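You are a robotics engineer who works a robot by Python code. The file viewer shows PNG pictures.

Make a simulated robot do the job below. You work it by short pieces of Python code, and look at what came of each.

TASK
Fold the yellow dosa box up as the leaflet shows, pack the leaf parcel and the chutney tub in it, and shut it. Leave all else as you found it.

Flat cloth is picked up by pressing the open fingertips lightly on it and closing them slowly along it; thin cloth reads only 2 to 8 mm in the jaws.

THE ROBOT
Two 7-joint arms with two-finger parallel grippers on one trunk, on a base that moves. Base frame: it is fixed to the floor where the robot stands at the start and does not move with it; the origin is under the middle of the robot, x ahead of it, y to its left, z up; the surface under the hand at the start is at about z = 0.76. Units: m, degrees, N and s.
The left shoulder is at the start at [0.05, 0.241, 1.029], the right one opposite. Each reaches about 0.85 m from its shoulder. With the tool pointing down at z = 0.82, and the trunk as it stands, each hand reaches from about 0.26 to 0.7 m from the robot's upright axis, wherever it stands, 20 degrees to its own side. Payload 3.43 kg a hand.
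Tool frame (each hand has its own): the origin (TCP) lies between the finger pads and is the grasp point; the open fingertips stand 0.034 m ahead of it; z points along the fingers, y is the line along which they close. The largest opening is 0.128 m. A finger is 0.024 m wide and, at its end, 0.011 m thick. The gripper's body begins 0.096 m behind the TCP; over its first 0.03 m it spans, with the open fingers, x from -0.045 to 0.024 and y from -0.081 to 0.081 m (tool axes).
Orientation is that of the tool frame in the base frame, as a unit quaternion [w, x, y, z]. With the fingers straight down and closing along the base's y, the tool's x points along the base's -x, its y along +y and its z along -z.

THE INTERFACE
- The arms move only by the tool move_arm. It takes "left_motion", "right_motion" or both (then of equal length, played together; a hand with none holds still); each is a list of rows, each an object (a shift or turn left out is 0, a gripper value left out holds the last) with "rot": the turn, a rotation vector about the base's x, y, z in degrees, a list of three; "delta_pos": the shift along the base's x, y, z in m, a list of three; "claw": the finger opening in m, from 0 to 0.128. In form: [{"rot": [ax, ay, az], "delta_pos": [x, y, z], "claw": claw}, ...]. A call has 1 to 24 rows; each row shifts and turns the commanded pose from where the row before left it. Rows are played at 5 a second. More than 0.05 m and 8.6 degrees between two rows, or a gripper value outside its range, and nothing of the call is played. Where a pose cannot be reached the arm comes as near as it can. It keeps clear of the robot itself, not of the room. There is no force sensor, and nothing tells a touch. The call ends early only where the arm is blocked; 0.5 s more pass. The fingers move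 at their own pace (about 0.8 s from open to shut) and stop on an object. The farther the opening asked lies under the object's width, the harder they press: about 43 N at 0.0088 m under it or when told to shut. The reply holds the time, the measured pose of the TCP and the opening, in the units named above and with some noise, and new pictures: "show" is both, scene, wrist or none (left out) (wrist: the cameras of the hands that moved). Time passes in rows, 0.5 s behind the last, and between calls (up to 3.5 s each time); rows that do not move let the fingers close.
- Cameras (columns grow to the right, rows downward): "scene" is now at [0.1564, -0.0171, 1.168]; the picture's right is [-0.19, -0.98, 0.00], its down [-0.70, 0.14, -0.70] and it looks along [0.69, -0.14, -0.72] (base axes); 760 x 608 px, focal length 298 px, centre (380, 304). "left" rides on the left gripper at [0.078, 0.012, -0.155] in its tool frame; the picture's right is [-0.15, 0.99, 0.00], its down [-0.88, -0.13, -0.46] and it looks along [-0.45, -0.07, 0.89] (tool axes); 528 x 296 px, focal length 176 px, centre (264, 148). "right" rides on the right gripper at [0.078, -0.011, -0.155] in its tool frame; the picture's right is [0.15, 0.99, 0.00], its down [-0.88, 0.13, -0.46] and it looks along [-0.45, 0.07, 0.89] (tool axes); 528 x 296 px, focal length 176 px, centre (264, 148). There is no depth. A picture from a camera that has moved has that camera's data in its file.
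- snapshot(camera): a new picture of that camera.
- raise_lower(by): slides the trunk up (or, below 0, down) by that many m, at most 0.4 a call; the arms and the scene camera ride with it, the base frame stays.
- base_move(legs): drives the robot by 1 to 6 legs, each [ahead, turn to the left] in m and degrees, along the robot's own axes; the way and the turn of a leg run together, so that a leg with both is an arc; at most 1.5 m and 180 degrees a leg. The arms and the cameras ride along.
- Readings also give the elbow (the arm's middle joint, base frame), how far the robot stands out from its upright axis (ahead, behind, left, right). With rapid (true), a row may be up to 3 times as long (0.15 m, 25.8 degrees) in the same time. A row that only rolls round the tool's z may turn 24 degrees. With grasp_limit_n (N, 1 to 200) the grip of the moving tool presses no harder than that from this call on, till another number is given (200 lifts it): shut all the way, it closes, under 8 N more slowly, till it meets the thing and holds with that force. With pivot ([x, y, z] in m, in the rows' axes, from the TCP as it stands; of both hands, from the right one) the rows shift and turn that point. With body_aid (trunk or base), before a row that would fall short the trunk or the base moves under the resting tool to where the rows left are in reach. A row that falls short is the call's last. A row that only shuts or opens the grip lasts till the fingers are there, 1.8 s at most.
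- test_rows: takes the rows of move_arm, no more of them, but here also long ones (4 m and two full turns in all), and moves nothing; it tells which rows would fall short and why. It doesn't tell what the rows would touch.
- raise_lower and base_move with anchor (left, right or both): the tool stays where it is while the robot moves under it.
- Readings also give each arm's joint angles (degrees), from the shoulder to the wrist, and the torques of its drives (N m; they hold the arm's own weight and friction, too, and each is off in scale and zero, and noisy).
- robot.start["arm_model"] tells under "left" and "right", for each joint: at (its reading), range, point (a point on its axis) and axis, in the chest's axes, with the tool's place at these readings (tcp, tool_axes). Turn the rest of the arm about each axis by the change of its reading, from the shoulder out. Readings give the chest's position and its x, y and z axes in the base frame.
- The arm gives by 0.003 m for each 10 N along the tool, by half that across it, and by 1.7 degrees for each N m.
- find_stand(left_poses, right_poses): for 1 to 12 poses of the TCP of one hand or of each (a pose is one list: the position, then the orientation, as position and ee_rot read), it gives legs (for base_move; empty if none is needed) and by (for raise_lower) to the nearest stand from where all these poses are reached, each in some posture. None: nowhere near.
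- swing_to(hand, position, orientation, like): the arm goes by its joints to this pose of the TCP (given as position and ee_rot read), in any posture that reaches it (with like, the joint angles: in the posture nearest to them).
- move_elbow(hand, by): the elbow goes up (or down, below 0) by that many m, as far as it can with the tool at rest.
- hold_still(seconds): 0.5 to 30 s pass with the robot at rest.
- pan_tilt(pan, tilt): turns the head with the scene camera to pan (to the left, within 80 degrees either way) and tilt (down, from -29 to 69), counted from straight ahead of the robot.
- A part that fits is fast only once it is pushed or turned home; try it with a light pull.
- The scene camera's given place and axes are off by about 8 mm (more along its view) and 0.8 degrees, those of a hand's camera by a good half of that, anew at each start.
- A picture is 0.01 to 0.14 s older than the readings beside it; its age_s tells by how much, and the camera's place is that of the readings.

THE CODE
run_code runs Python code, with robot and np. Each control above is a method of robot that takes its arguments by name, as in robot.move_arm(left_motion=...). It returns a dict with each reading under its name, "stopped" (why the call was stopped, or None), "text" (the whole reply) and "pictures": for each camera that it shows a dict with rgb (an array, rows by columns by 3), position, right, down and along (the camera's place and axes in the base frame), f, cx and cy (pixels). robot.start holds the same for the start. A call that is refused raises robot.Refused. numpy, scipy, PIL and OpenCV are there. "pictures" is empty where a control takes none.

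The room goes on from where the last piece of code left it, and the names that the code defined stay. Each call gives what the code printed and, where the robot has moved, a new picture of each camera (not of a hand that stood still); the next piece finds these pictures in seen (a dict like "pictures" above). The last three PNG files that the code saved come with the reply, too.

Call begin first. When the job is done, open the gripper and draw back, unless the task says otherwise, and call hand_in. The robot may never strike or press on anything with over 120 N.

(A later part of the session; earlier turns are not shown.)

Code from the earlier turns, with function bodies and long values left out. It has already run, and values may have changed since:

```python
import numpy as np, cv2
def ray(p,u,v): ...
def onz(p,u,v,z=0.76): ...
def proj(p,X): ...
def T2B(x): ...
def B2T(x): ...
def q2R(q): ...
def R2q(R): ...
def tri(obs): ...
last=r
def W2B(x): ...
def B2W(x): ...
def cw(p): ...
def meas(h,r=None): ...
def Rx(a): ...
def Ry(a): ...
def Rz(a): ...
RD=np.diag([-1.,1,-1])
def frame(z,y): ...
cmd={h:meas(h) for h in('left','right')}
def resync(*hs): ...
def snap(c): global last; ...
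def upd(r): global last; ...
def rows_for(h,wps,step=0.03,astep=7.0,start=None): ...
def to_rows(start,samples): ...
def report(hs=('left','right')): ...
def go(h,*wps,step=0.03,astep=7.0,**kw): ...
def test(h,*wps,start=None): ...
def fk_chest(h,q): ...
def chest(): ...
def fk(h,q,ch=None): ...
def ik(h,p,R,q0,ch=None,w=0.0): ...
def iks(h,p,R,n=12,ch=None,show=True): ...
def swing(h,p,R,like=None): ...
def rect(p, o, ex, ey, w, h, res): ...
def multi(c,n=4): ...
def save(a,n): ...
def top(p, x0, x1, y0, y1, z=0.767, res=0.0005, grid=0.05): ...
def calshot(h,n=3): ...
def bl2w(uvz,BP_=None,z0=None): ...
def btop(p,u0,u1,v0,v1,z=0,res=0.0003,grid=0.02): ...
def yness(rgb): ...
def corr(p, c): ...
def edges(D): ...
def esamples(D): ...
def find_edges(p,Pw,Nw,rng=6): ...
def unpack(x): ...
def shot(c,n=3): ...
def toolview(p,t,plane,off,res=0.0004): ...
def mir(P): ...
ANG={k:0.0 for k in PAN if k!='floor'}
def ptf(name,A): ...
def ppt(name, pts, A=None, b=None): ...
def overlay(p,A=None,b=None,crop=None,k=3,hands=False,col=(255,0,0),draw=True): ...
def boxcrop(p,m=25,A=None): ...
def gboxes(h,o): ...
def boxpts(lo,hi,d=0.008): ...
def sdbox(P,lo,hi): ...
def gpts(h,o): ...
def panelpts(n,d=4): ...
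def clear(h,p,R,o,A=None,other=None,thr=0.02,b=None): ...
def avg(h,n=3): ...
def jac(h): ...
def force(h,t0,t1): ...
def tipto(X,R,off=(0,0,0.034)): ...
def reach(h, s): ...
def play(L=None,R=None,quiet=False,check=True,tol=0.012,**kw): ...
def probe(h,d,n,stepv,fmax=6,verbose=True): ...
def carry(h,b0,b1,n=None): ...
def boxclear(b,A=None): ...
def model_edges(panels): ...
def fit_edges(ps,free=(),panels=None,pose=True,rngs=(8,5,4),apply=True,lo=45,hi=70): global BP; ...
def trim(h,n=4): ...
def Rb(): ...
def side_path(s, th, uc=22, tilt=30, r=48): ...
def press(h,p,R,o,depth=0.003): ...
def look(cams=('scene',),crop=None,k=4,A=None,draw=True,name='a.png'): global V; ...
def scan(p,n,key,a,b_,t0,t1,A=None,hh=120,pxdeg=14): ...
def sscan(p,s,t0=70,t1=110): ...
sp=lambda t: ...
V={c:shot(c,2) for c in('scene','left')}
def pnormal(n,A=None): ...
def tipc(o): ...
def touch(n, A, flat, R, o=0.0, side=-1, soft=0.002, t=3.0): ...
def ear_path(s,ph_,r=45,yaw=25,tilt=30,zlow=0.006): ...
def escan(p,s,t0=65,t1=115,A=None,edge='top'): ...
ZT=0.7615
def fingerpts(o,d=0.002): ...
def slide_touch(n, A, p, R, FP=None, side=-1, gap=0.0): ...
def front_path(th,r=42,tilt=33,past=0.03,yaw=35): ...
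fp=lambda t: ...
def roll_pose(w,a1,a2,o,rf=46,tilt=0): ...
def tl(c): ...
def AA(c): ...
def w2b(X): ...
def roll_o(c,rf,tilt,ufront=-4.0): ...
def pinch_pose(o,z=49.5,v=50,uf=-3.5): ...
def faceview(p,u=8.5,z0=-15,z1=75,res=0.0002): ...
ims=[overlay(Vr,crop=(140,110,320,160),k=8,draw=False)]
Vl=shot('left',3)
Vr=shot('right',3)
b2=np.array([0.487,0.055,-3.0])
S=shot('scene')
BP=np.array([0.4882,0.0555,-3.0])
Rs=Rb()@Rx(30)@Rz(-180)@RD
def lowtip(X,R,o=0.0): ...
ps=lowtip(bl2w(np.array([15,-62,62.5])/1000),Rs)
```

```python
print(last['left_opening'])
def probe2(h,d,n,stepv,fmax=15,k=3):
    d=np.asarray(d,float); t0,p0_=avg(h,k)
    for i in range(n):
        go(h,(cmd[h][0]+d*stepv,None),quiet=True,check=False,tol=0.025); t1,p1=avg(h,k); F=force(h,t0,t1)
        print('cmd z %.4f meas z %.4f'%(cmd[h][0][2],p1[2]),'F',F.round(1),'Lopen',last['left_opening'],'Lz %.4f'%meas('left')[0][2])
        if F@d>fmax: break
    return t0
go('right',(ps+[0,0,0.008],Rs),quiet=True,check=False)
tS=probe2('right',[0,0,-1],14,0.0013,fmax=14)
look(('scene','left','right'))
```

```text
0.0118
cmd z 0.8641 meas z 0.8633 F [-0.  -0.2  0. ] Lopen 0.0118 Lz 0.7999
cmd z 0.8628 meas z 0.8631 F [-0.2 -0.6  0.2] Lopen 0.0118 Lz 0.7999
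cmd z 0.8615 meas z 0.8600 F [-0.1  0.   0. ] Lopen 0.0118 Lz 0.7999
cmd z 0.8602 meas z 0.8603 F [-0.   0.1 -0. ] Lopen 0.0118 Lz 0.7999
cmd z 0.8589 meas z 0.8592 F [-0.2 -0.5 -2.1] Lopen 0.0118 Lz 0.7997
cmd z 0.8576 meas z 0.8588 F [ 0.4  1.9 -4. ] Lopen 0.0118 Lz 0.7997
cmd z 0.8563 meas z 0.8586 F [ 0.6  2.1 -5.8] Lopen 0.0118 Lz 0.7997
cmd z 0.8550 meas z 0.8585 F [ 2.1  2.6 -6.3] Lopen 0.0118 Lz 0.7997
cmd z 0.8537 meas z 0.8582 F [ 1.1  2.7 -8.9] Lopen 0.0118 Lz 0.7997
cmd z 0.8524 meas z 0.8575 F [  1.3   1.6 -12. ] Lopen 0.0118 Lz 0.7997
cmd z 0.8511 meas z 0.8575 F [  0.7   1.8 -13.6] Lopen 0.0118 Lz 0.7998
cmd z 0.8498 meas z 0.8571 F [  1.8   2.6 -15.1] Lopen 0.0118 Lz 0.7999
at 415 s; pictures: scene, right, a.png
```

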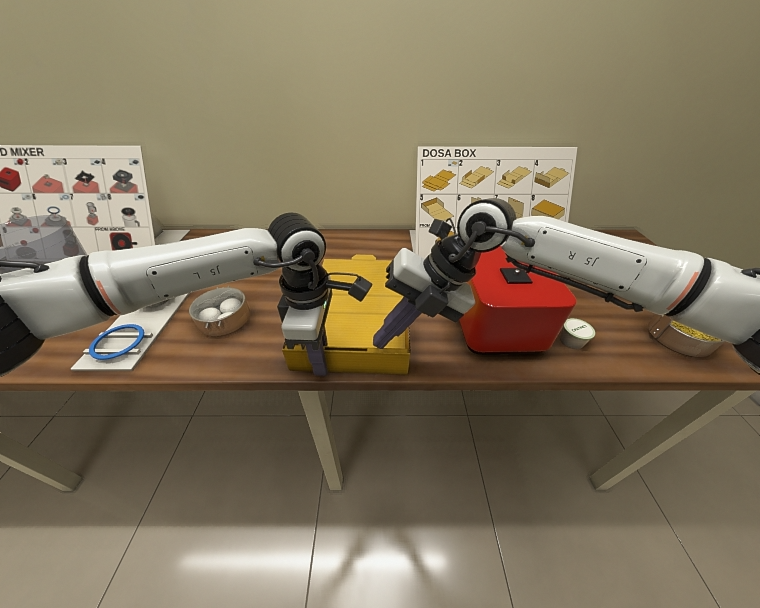

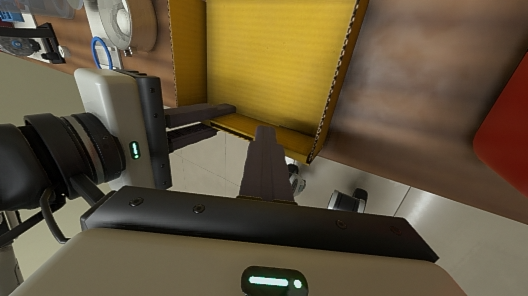

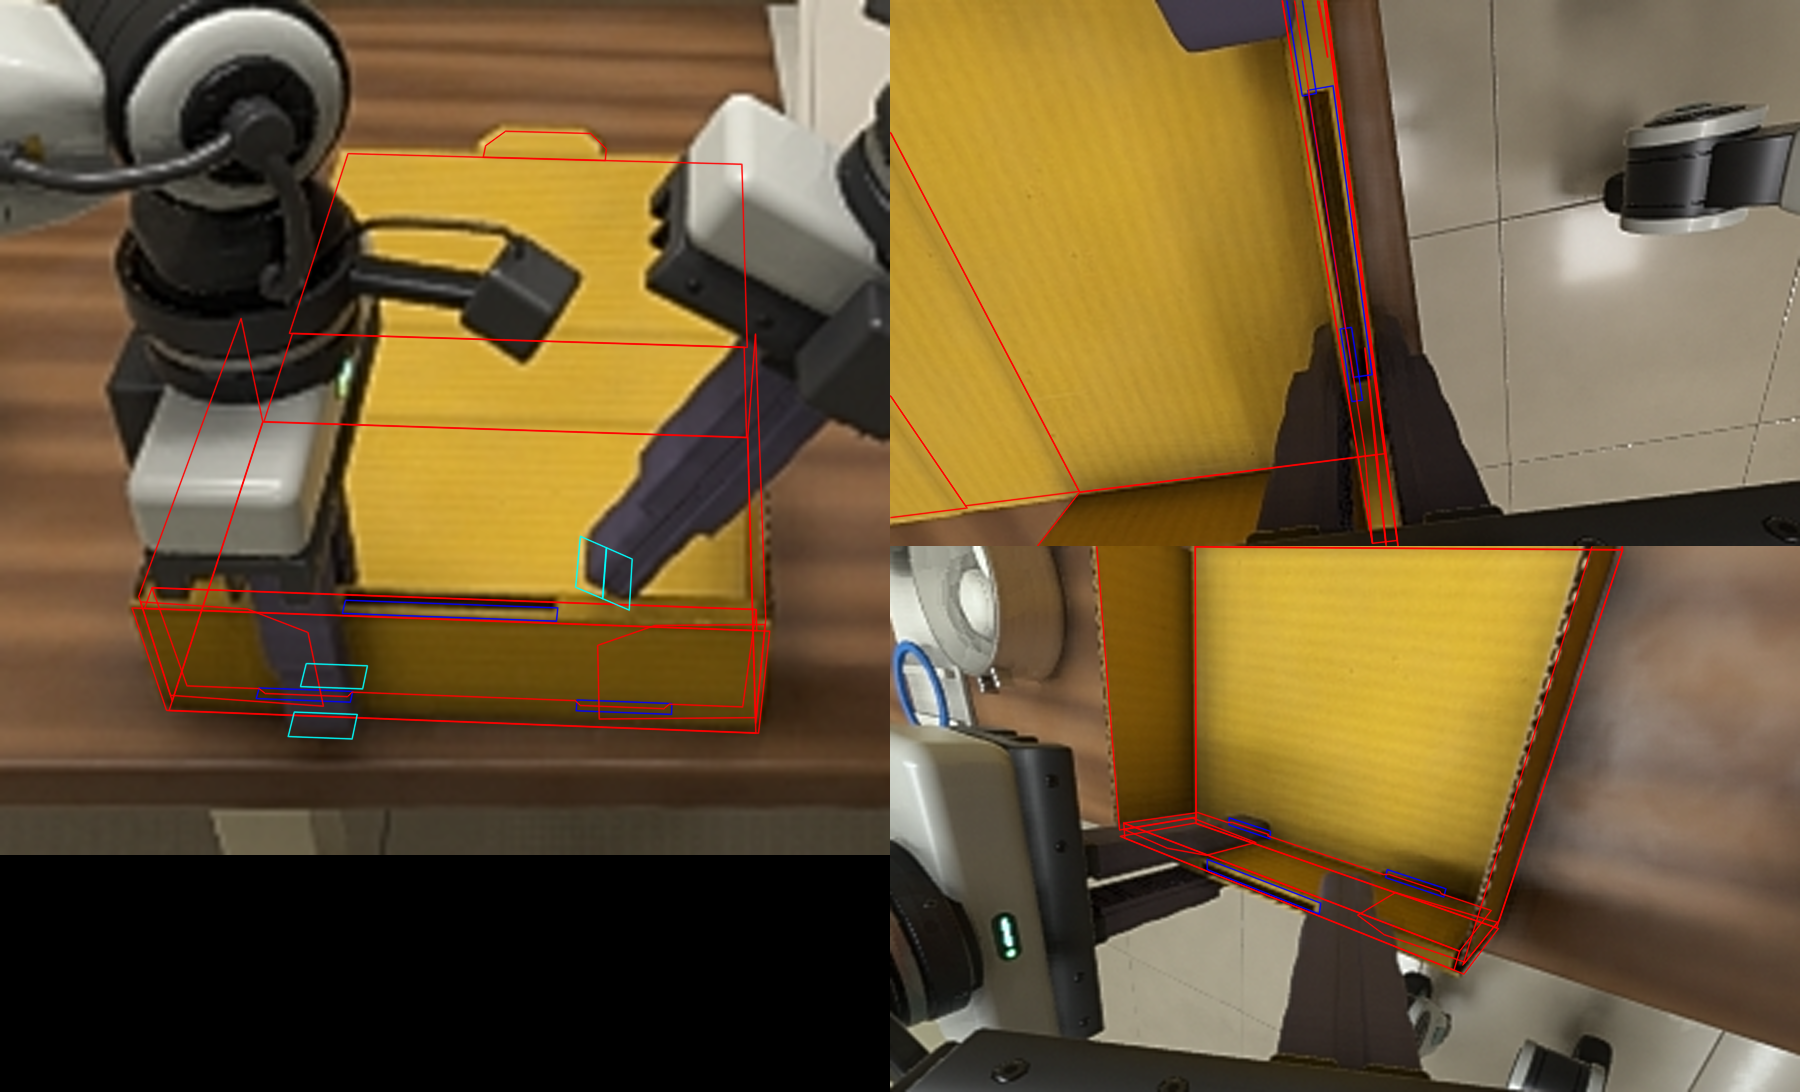

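```python
ims=[overlay(V['right'],crop=(190,80,330,175),k=6,draw=False)]
for oc in (0.0152,0.0185,0.026):
    go('left',(None,None,oc),(None,None,oc),(None,None,oc),check=False)
    t1,p1=avg('right',3); print('meas z %.4f'%p1[2],force('right',tS,t1).round(1))
    Vr=shot('right',2); ims.append(overlay(Vr,crop=(190,80,330,175),k=6,draw=False))
save(np.vstack([np.hstack(ims[:2]),np.hstack(ims[2:])]),'b.png')
look(('scene','left','right'))
```

```text
left pos [0.493  0.1064 0.7995] err mm [ 0.8  2.1 -0.6] rot err [0.  0.4 0.2] open 0.0146 q [81.0, 24.9, -88.5, 83.2, -97.6, 87.1, -34.2]
meas z 0.8569 [ -0.1   1.9 -13.6]
left pos [0.4926 0.1049 0.7995] err mm [ 0.4  0.6 -0.6] rot err [0.  0.4 0.2] open 0.0186 q [81.0, 25.0, -88.5, 83.4, -97.7, 87.0, -34.1]
meas z 0.8564 [ -0.7   1.3 -11.4]
left pos [0.4932 0.1061 0.8001] err mm [ 1.   1.9 -0. ] rot err [-0.   0.3  0.1] open 0.0258 q [81.0, 24.9, -88.5, 83.3, -97.7, 87.0, -34.2]
meas z 0.8563 [ -0.6   1.1 -11.3]
at 423 s; pictures: scene, left, b.png, a.png
```

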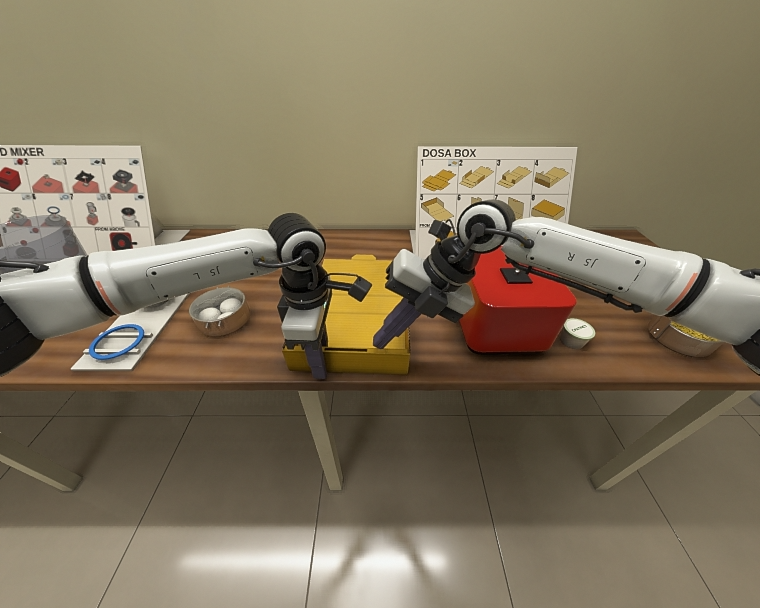

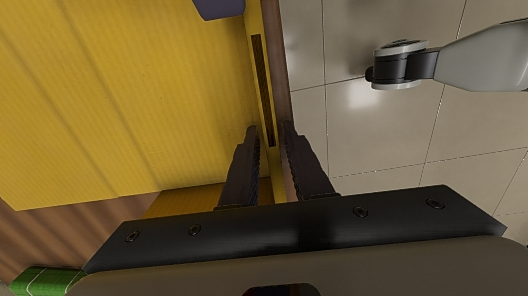

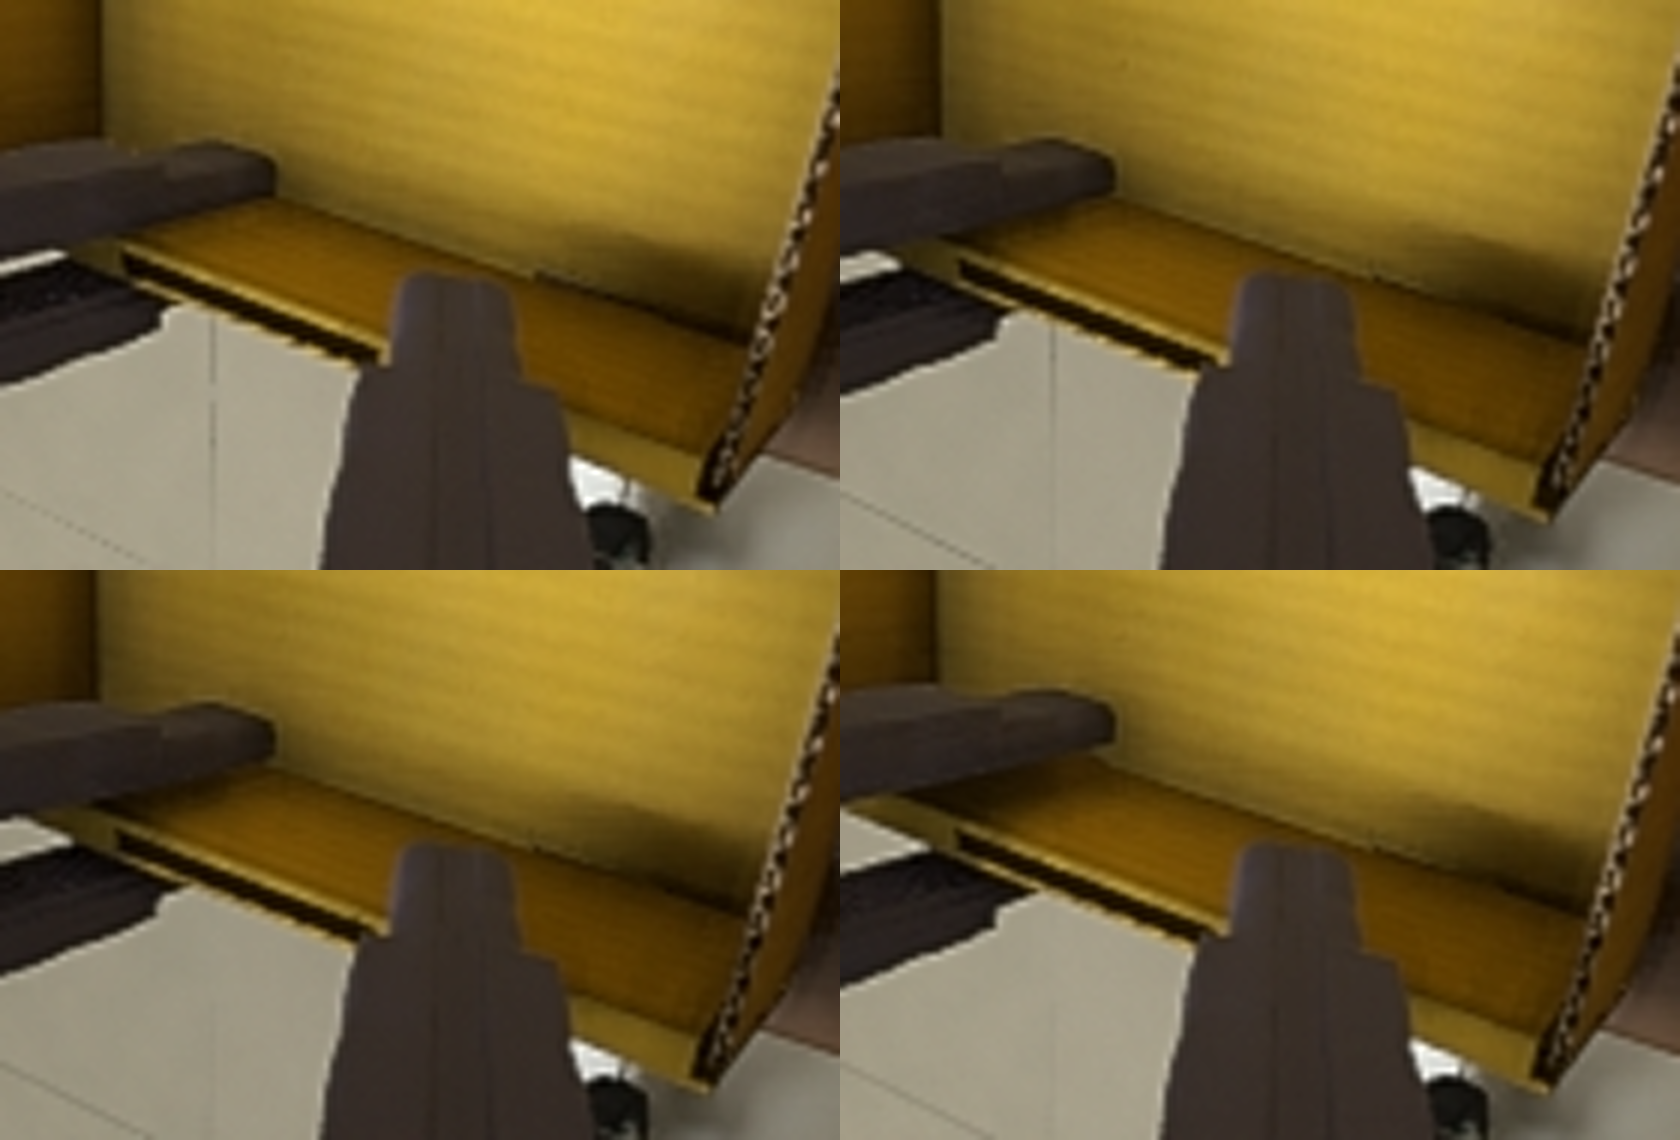

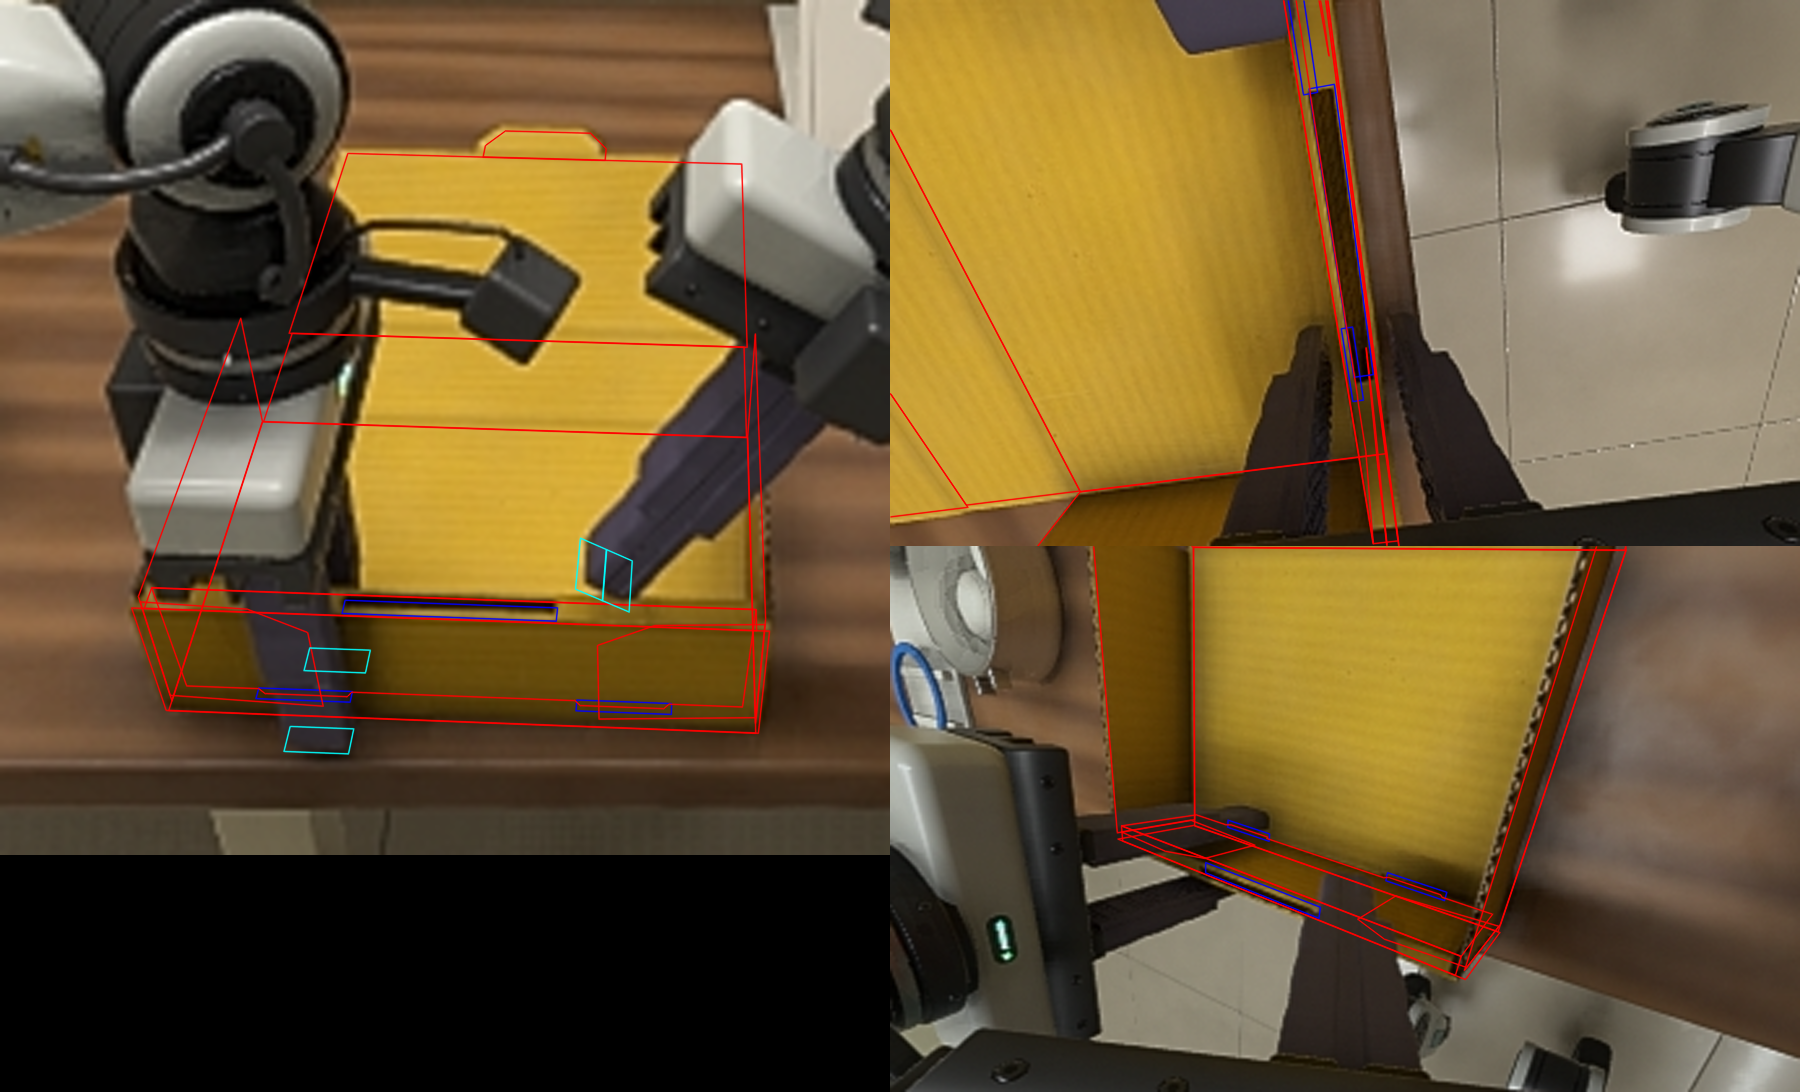

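```python
for dz in (0.003,0.003):
    go('right',(cmd['right'][0]+[0,0,-dz],None),quiet=True,check=False,tol=0.03); t1,p1=avg('right',2); print('meas z %.4f'%p1[2],force('right',tS,t1).round(1))
ims=[overlay(shot('right',2),crop=(190,80,330,175),k=6,draw=False)]
for i in range(7):
    go('right',(cmd['right'][0]+[0,0,0.003],None),quiet=True,check=False,tol=0.03); t1,p1=avg('right',2); print('cmd %.4f meas z %.4f'%(cmd['right'][0][2],p1[2]),force('right',tS,t1).round(1))
    if i in(3,4,6): ims.append(overlay(shot('right',2),crop=(190,80,330,175),k=6,draw=False))
save(np.vstack([np.hstack(ims[:2]),np.hstack(ims[2:])]),'b.png')
look(('scene','left','right'))
```

```text
meas z 0.8474 [-0.6 -1.2  0.5]
meas z 0.8435 [-0.4  0.1  0.1]
cmd 0.8468 meas z 0.8462 [-0.4 -0.5  0.2]
cmd 0.8498 meas z 0.8497 [-0.2  0.2 -0.1]
cmd 0.8528 meas z 0.8518 [-0.3 -0.2 -0.1]
cmd 0.8558 meas z 0.8565 [-0.2 -0.3 -0.1]
cmd 0.8588 meas z 0.8583 [-0.1 -0.2 -0.2]
cmd 0.8618 meas z 0.8618 [-0.  -0.2 -0.2]
cmd 0.8648 meas z 0.8644 [-0.  -0.2 -0.1]
at 437 s; pictures: scene, right, b.png, a.png
```

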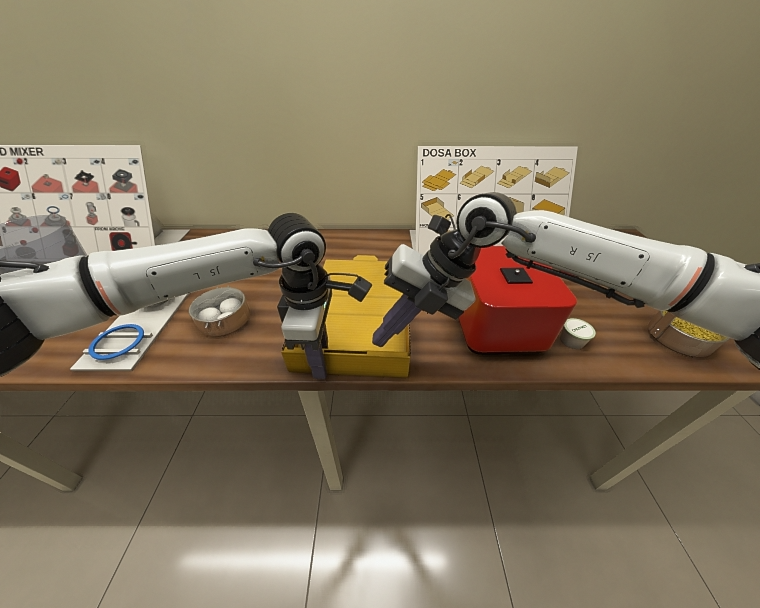

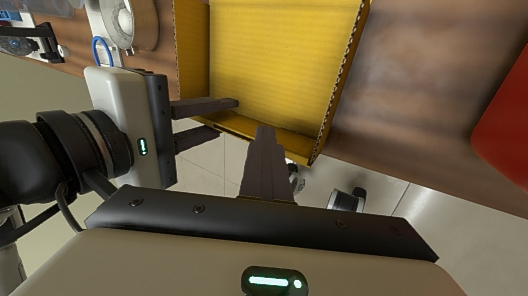

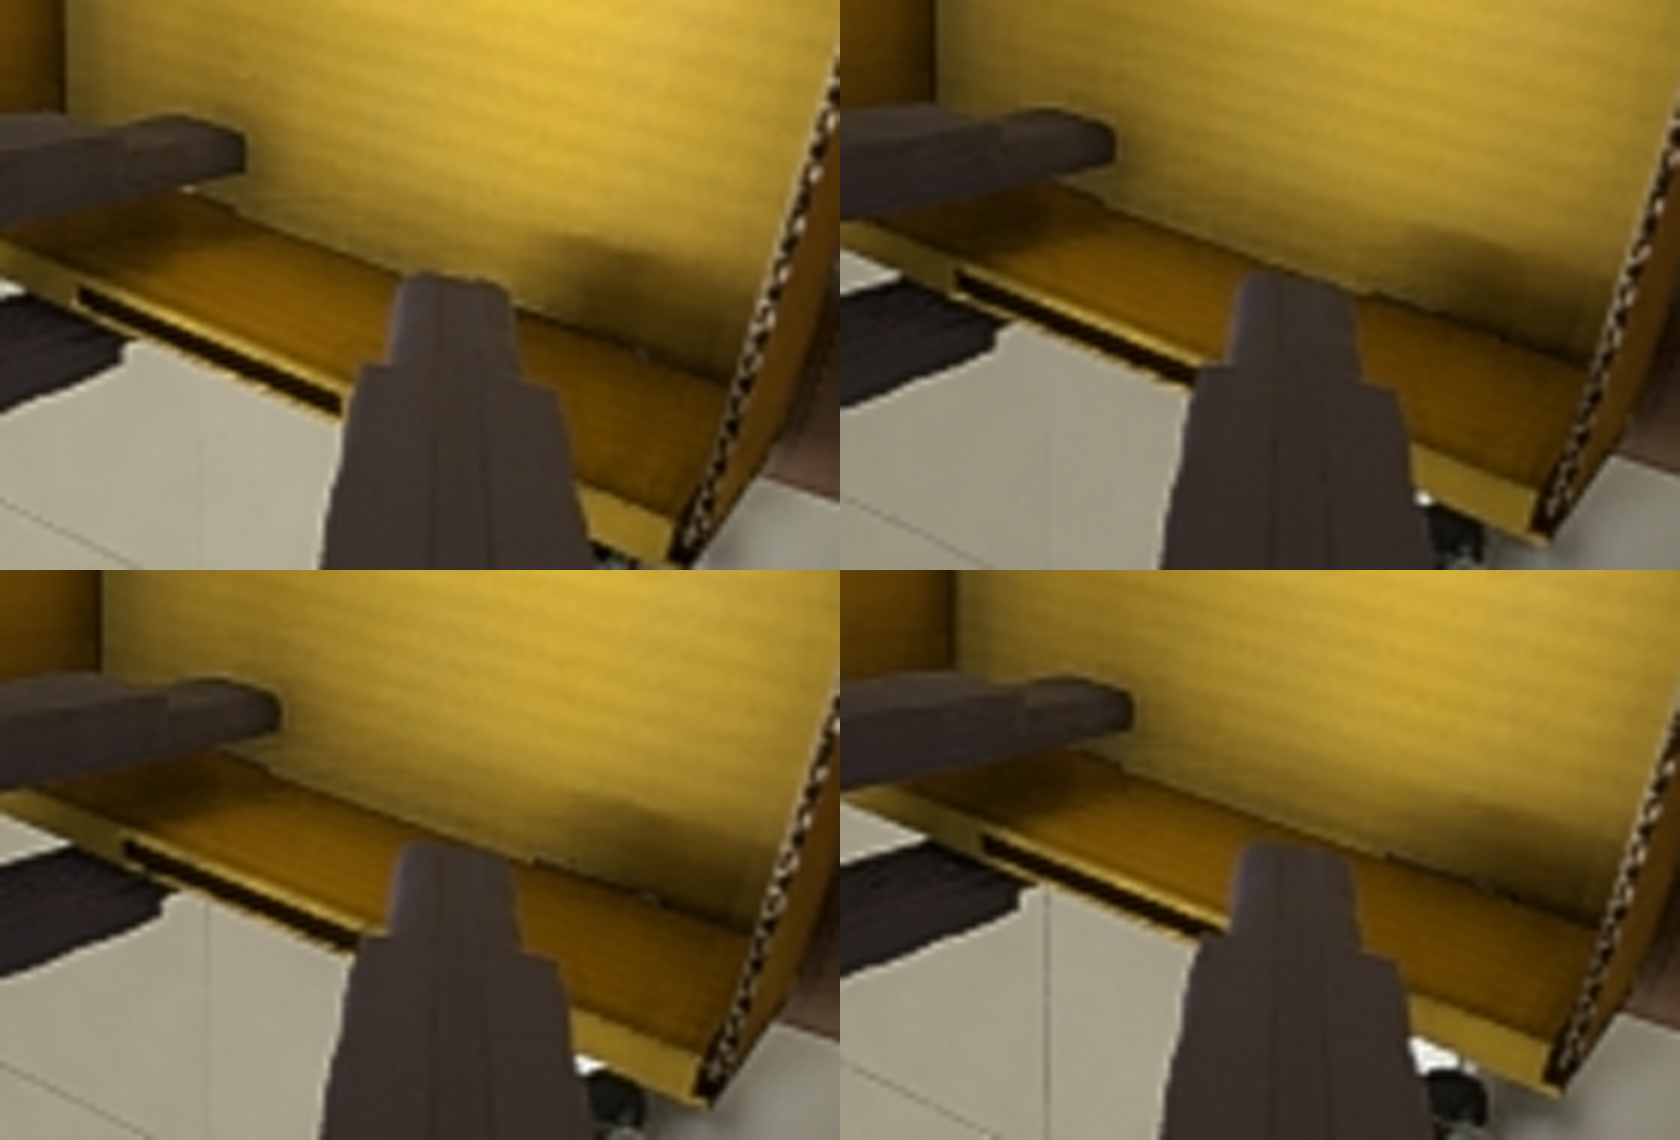

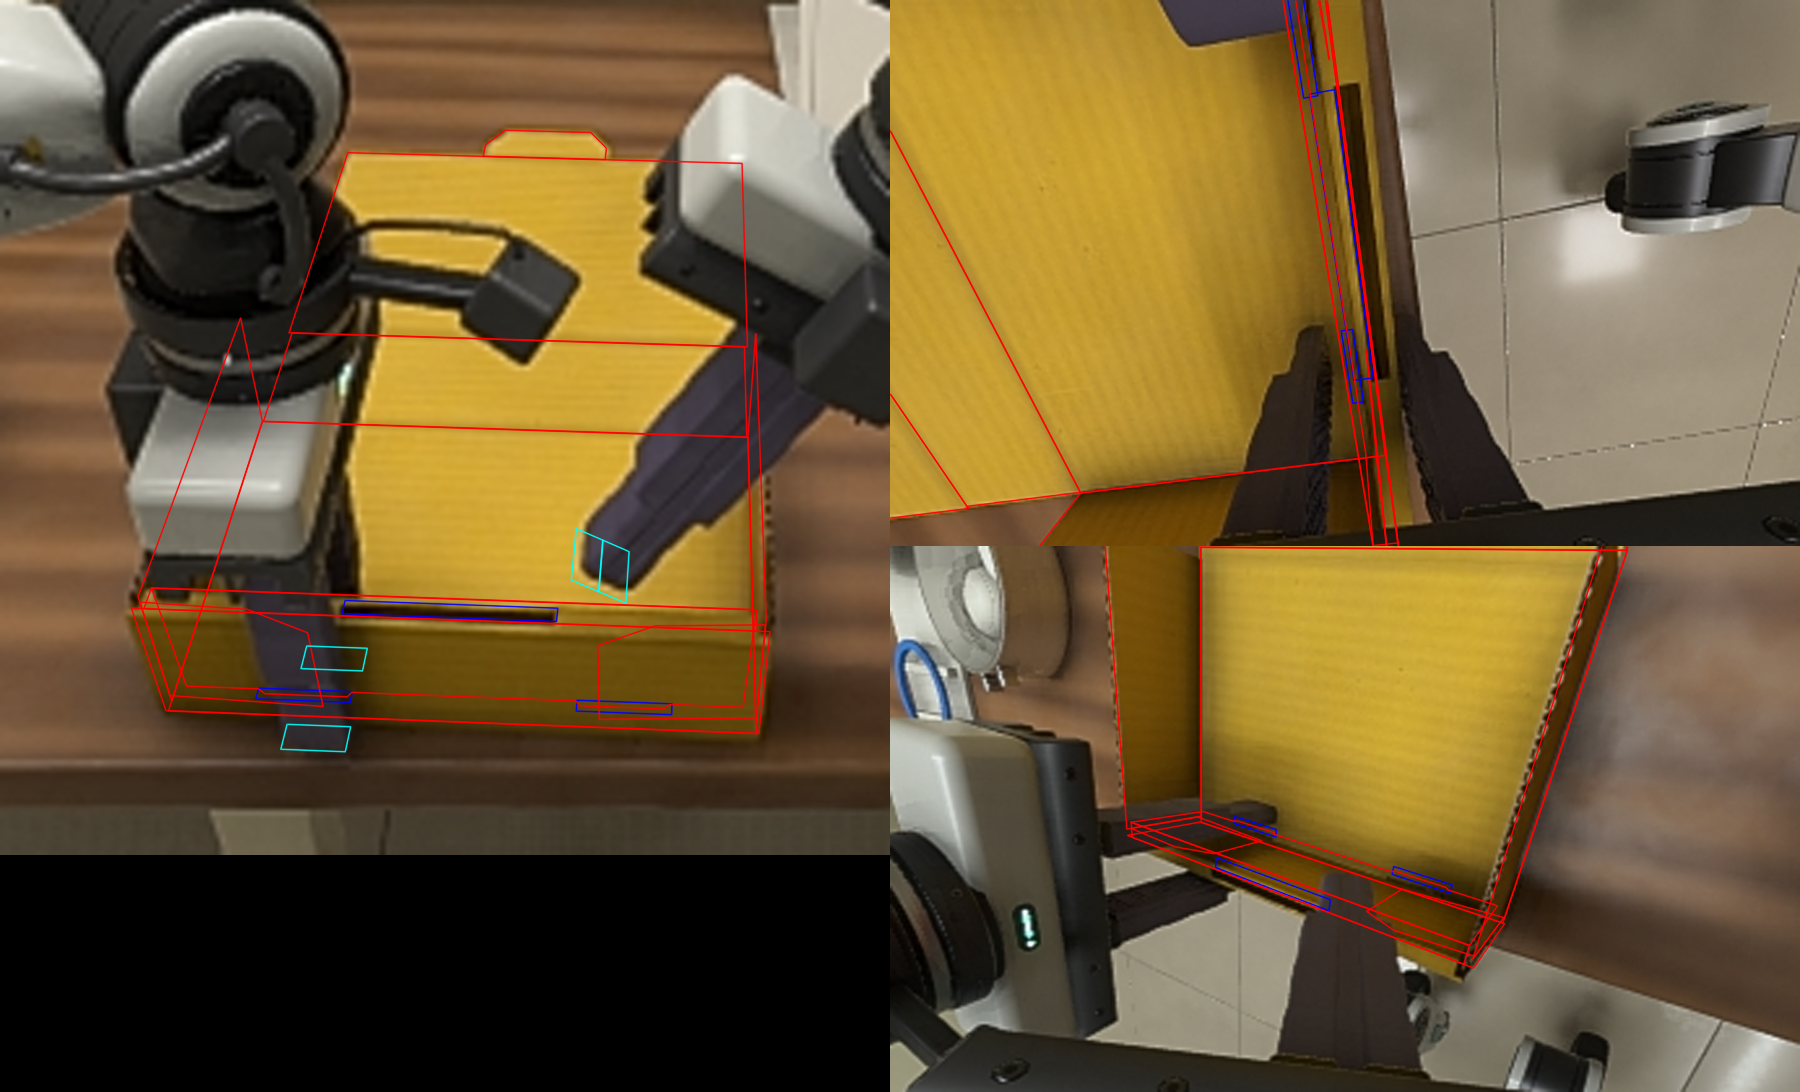

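```python
go('left',(cmd['left'][0]+[-0.004,0,0],None,0.05),(None,None,0.05),check=False,quiet=True)
go('right',(cmd['right'][0]+[0,-0.02,0.08],None),([0.44,-0.2,1.0],Rb()@Rz(-180)@RD),quiet=True)
go('left',(cmd['left'][0]+[0,0,0.09],None,0.1),quiet=True)
upd(robot.hold_still(seconds=3))
BP=np.array([0.484,0.0555,-3.5])
S=shot('scene'); Vl=shot('left'); fit_edges([S,Vl],rngs=(6,4,3),panels=['back','lid','tongue','sL','sR','front'],hi=45,lo=38)
look(('scene','left','right'))
save(np.vstack([sscan(V['scene'],-1),sscan(V['scene'],1),sscan(V['left'],1),scan(V['left'],'front','front',(-63.5,-100),(-63.5,30),70,110)]),'b.png')
```

```text
fit [ 0.4871  0.0553 -3.3383] {} n 164 med 0.29
at 445 s; pictures: scene, right, left, a.png, b.png
```

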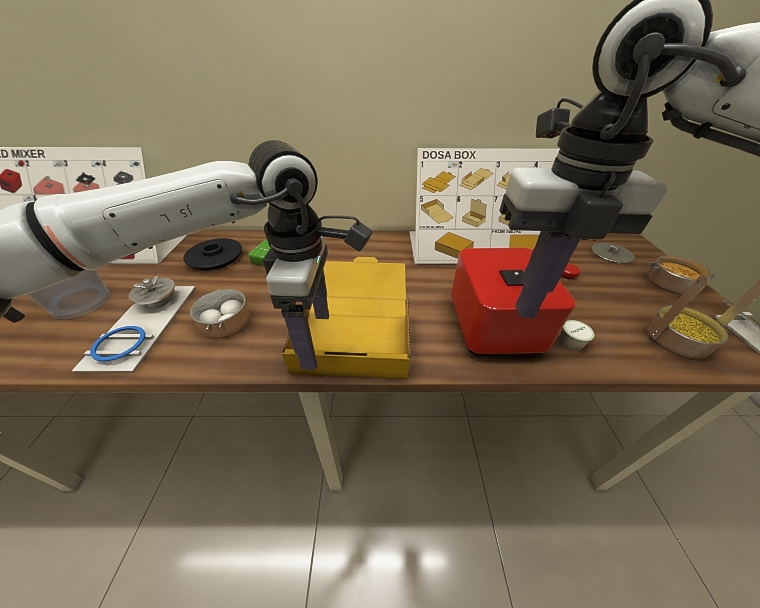

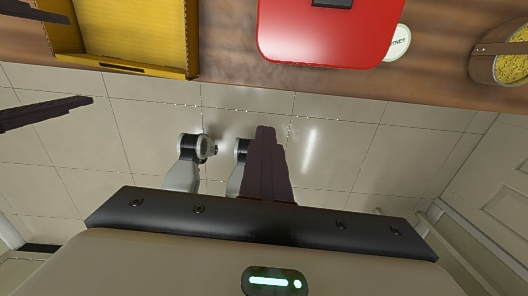

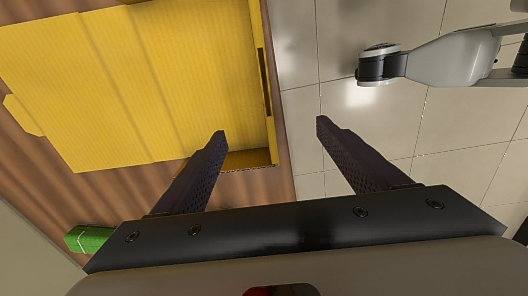

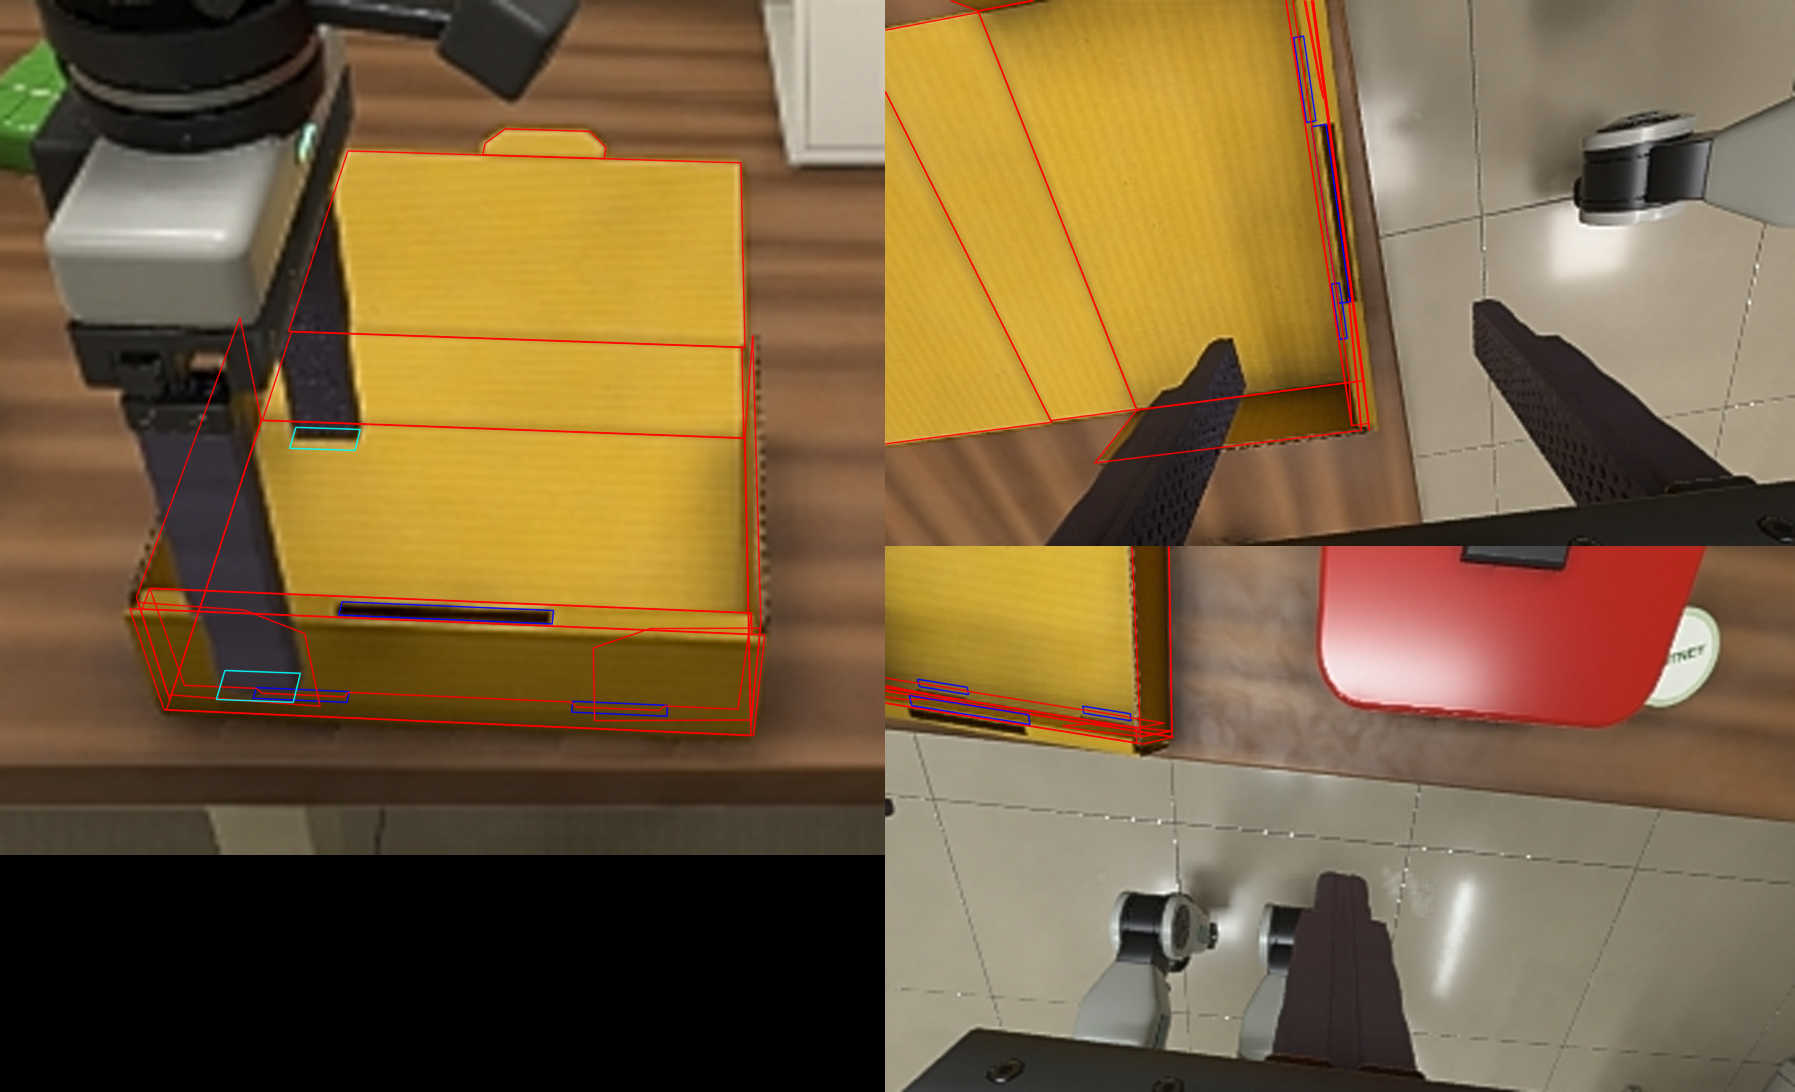

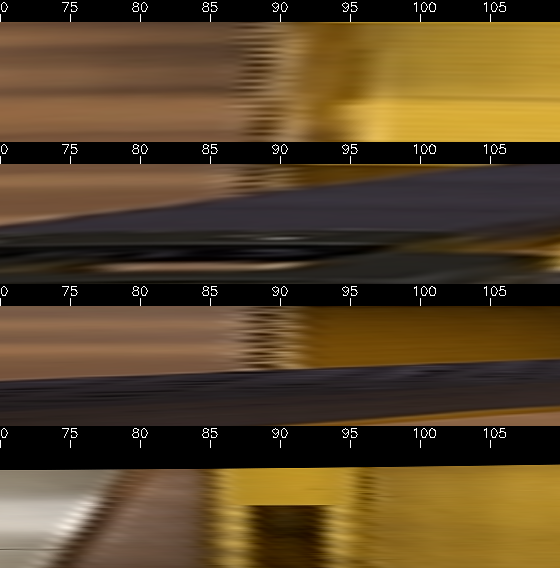

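```python
ANG.update(front=87,spine=90,flap=90,sL=89.3,sR=89.3,eL=90,eR=90)
PITCH=0.0; DZ=0.0
def Rbox(b=None,pitch=None):
    b=BP if b is None else b; return Rz(b[2])@Ry(-(PITCH if pitch is None else pitch))
def bl2w(uvz,BP_=None,z0=None):
    b=BP if BP_ is None else BP_; piv=np.array([-0.004,0,-0.0015])
    return ((np.asarray(uvz,float)-piv)@Ry(-PITCH).T+piv)@Rz(b[2]).T+[b[0],b[1],(ZT if z0 is None else z0)+DZ]
def Rb(): return Rbox()
def w2b(X): return (np.asarray(X)-bl2w([0,0,0]))@Rb()*1000
def pframe(n,A=None):
    X=ppt(n,[(0,0,0),(1000,0,0),(0,1000,0),(0,0,1000)],A); return (X[1:]-X[0]).T
def tongue_pose(t1,t2,t3,sx=1,r=26,vt=0):
    A={'back':t1,'lid':t2,'tongue':t3}; F=pframe('tongue',A); z=-F[:,1]; x=sx*F[:,0]; R=np.stack([x,np.cross(z,x),z],1)
    return tipto(ppt('tongue',(382+r,vt,0),A),R),R
def rp_pose(v=-45,zt=22):
    R=Rb()@Rz(-90)@RD; return tipto(bl2w(np.array([1.5,v,zt])/1000),R),R
def ikseq(h,poses,q0,ch):
    Q=[];q=np.array(q0,float);E=0;M=1e3
    for p,R in poses:
        q,e,m=ik(h,p,R,q,ch,w=1.0); Q.append(q); E=max(E,e); M=min(M,m)
    return np.array(Q),E,M
BPsave=BP.copy(); BP=np.array([0.505,0.02,24.0])
for rx,zc in((0.05,1.1),(0.10,1.1)):
  ch=(np.array([rx,0,zc]),np.eye(3))
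  PITCH=32; r0=rp_pose(); PITCH=0; r1=rp_pose()
  Q,E,M=ikseq('right',[r1,r0],[85,40,-88,99,-96,88,-30],ch); print('right',rx,Q.round(),round(E,1),round(M))
  for sx in(1,-1):
    PITCH=32; P_=[tongue_pose(-5,-3,0,sx)]; PITCH=0
    P_+=[tongue_pose(*c,sx) for c in((30,20,0),(60,30,0),(90,30,0),(60,20,60),(60,20,120),(48,80,78))]
    for q0,m in iks('left',*P_[0],n=6,ch=ch,show=False):
        Q,E,M=ikseq('left',P_,q0,ch); print(' left sx',sx,Q[0].round(),Q[-2].round(),Q[-1].round(),'err',round(E,1),'margin',round(M),'elbow',fk('left',Q[0],ch)[2][3].round(2))
BP=BPsave.copy(); PITCH=0
```

```text
right 0.05 [[  92.   13. -101.   84.  -87.   80.  -44.]
 [  83.   30. -101.  121. -134.   71.  -14.]] 0.0 23
right 0.1 [[  93.   16. -102.   96.  -88.   78.  -34.]
 [  85.   29. -105.  130. -137.   76.   -4.]] 0.0 14
at 445 s; pictures: none, as the robot has not moved
```

```python
def rp_pose(v=-45,zt=22,lean=0):
    R=Rb()@Rx(lean)@Rz(-90)@RD; return tipto(bl2w(np.array([1.5,v,zt])/1000),R),R
for b_,rx in(([0.48,0.0,30.0],0.10),([0.47,0.01,30.0],0.07)):
  BP=np.array(b_); print(b_,boxclear(BP))
  ch=(np.array([rx,0,1.08]),np.eye(3))
  PITCH=30; r0=rp_pose(lean=15); PITCH=0; r1=rp_pose(lean=15)
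  Q,E,M=ikseq('right',[r1,r0],[85,40,-88,99,-96,88,-30],ch); print('right',rx,Q.round(),round(E,1),round(M))
  for sx in(1,-1):
    PITCH=30; P_=[tongue_pose(-5,-3,0,sx)]; PITCH=0
    P_+=[tongue_pose(*c,sx) for c in((30,20,0),(60,30,0),(90,30,0),(60,20,60),(60,20,120),(48,80,78))]
    for q0,m in iks('left',*P_[0],n=6,ch=ch,show=False):
        Q,E,M=ikseq('left',P_,q0,ch); print(' left sx',sx,Q[0].round(),Q[-2].round(),Q[-1].round(),'err',round(E,1),'margin',round(M),'elbow',fk('left',Q[0],ch)[2][3].round(2))
BP=BPsave.copy(); PITCH=0
```

```text
[0.48, 0.0, 30.0] {'eggs': 19}
right 0.1 [[  89.   30.  -95.  102.  -81.   75.  -50.]
 [  68.   49.  -82.  132. -121.   62.  -39.]] 0.0 12
 left sx 1 [ 51.  35. -32.  55. -47.  58. -17.] [  18.   28.   -4.  108.  -84.   53. -160.] [   0.   36.  -14.  127.  -89.   33. -164.] err 0.0 margin 8 elbow [0.36 0.41 0.93]
 left sx 1 [ 47.  11.  18.  55. -98.  82.  -9.] [  18.   29.   -6.  108.  -82.   52. -160.] [   0.   36.  -14.  127.  -89.   33. -164.] err 0.0 margin 8 elbow [0.39 0.31 0.89]
 left sx -1 [ 77.  45. -96.  55.  15.  52. 136.] [ 33.  56. -39. 108. -43.  25.  -2.] [ 19.  60. -43. 127. -47.   7. -13.] err 0.0 margin 9 elbow [0.38 0.45 1.03]
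 left sx -1 [  69.   -8.   79.   55.   20. -106.  -27.] [  17.   24.   -1.  108.   93.  -58. -159.] [  -1.   33.  -12.  127.   90.  -37. -164.] err 0.1 margin 8 elbow [0.44 0.22 0.97]
[0.47, 0.01, 30.0] {'eggs': 7}
right 0.07 [[  89.   27.  -95.   96.  -80.   75.  -52.]
 [  70.   47.  -83.  128. -119.   61.  -41.]] 0.0 16
 left sx 1 [ 57.  32. -35.  44. -44.  63. -21.] [  21.   26.   -4.  103.  -83.   56. -162.] [   2.   31.  -10.  123.  -88.   41. -166.] err 0.0 margin 6 elbow [0.35 0.4  0.95]
 left sx 1 [ 53.  16.  11.  44. -91.  79. -14.] [  21.   26.   -3.  103.  -83.   56. -162.] [   2.   31.  -10.  123.  -88.   41. -166.] err 0.0 margin 6 elbow [0.37 0.33 0.92]
 left sx -1 [ 77.  40. -94.  44.  12.  58. 139.] [ 35.  54. -38. 103. -43.  29.  -3.] [ 20.  59. -41. 123. -46.  11. -14.] err 0.0 margin 13 elbow [0.36 0.43 1.02]
 left sx -1 [ 65.  -0.  63.  44.  36. -98. -23.] [  21.   22.   -0.  103.   94.  -60. -162.] [   1.   28.   -8.  123.   90.  -44. -166.] err 0.0 margin 6 elbow [0.4  0.26 0.96]
at 445 s; pictures: none, as the robot has not moved
```

```python
play(L=rows_for('left',[(cmd['left'][0]+[0,0,0.05],None),([0.40,0.32,1.0],None,0.04)]),R=rows_for('right',[([0.37,-0.14,1.0],Rb()@Rz(-90)@RD,0.045)],astep=8.4),quiet=True)
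upd(robot.base_move(legs=[[0.105,0]])); resync(); print(chest()[0])
pr,Rr=rp_pose(lean=15); print(clear('right',pr,Rr,0.045))
go('right',(pr+[0,-0.015,0.075],Rr)); trim('right',3)
S=shot('scene'); Vr=shot('right'); fit_edges([S,Vr],rngs=(6,4,3),panels=['back','lid','tongue','sL','sR','front'],hi=45,lo=38)
look(('scene','right'))
```

```text
[ 0.0898 -0.0024  1.1018]
[]
right pos [ 0.4872 -0.012   0.8902] err mm [ 1.8  1.4 -1.1] rot err [-0.4 -0.2 -0.1] open 0.0452 q [90.0, 27.0, -86.8, 109.7, -88.0, 78.3, -4.1]
trim right [ 1.8  1.1 -1. ] [-0.21 -0.1  -0.22]
fit [ 0.4867  0.055  -2.9793] {} n 150 med 0.49
at 452 s; pictures: scene, right, left, a.png
```

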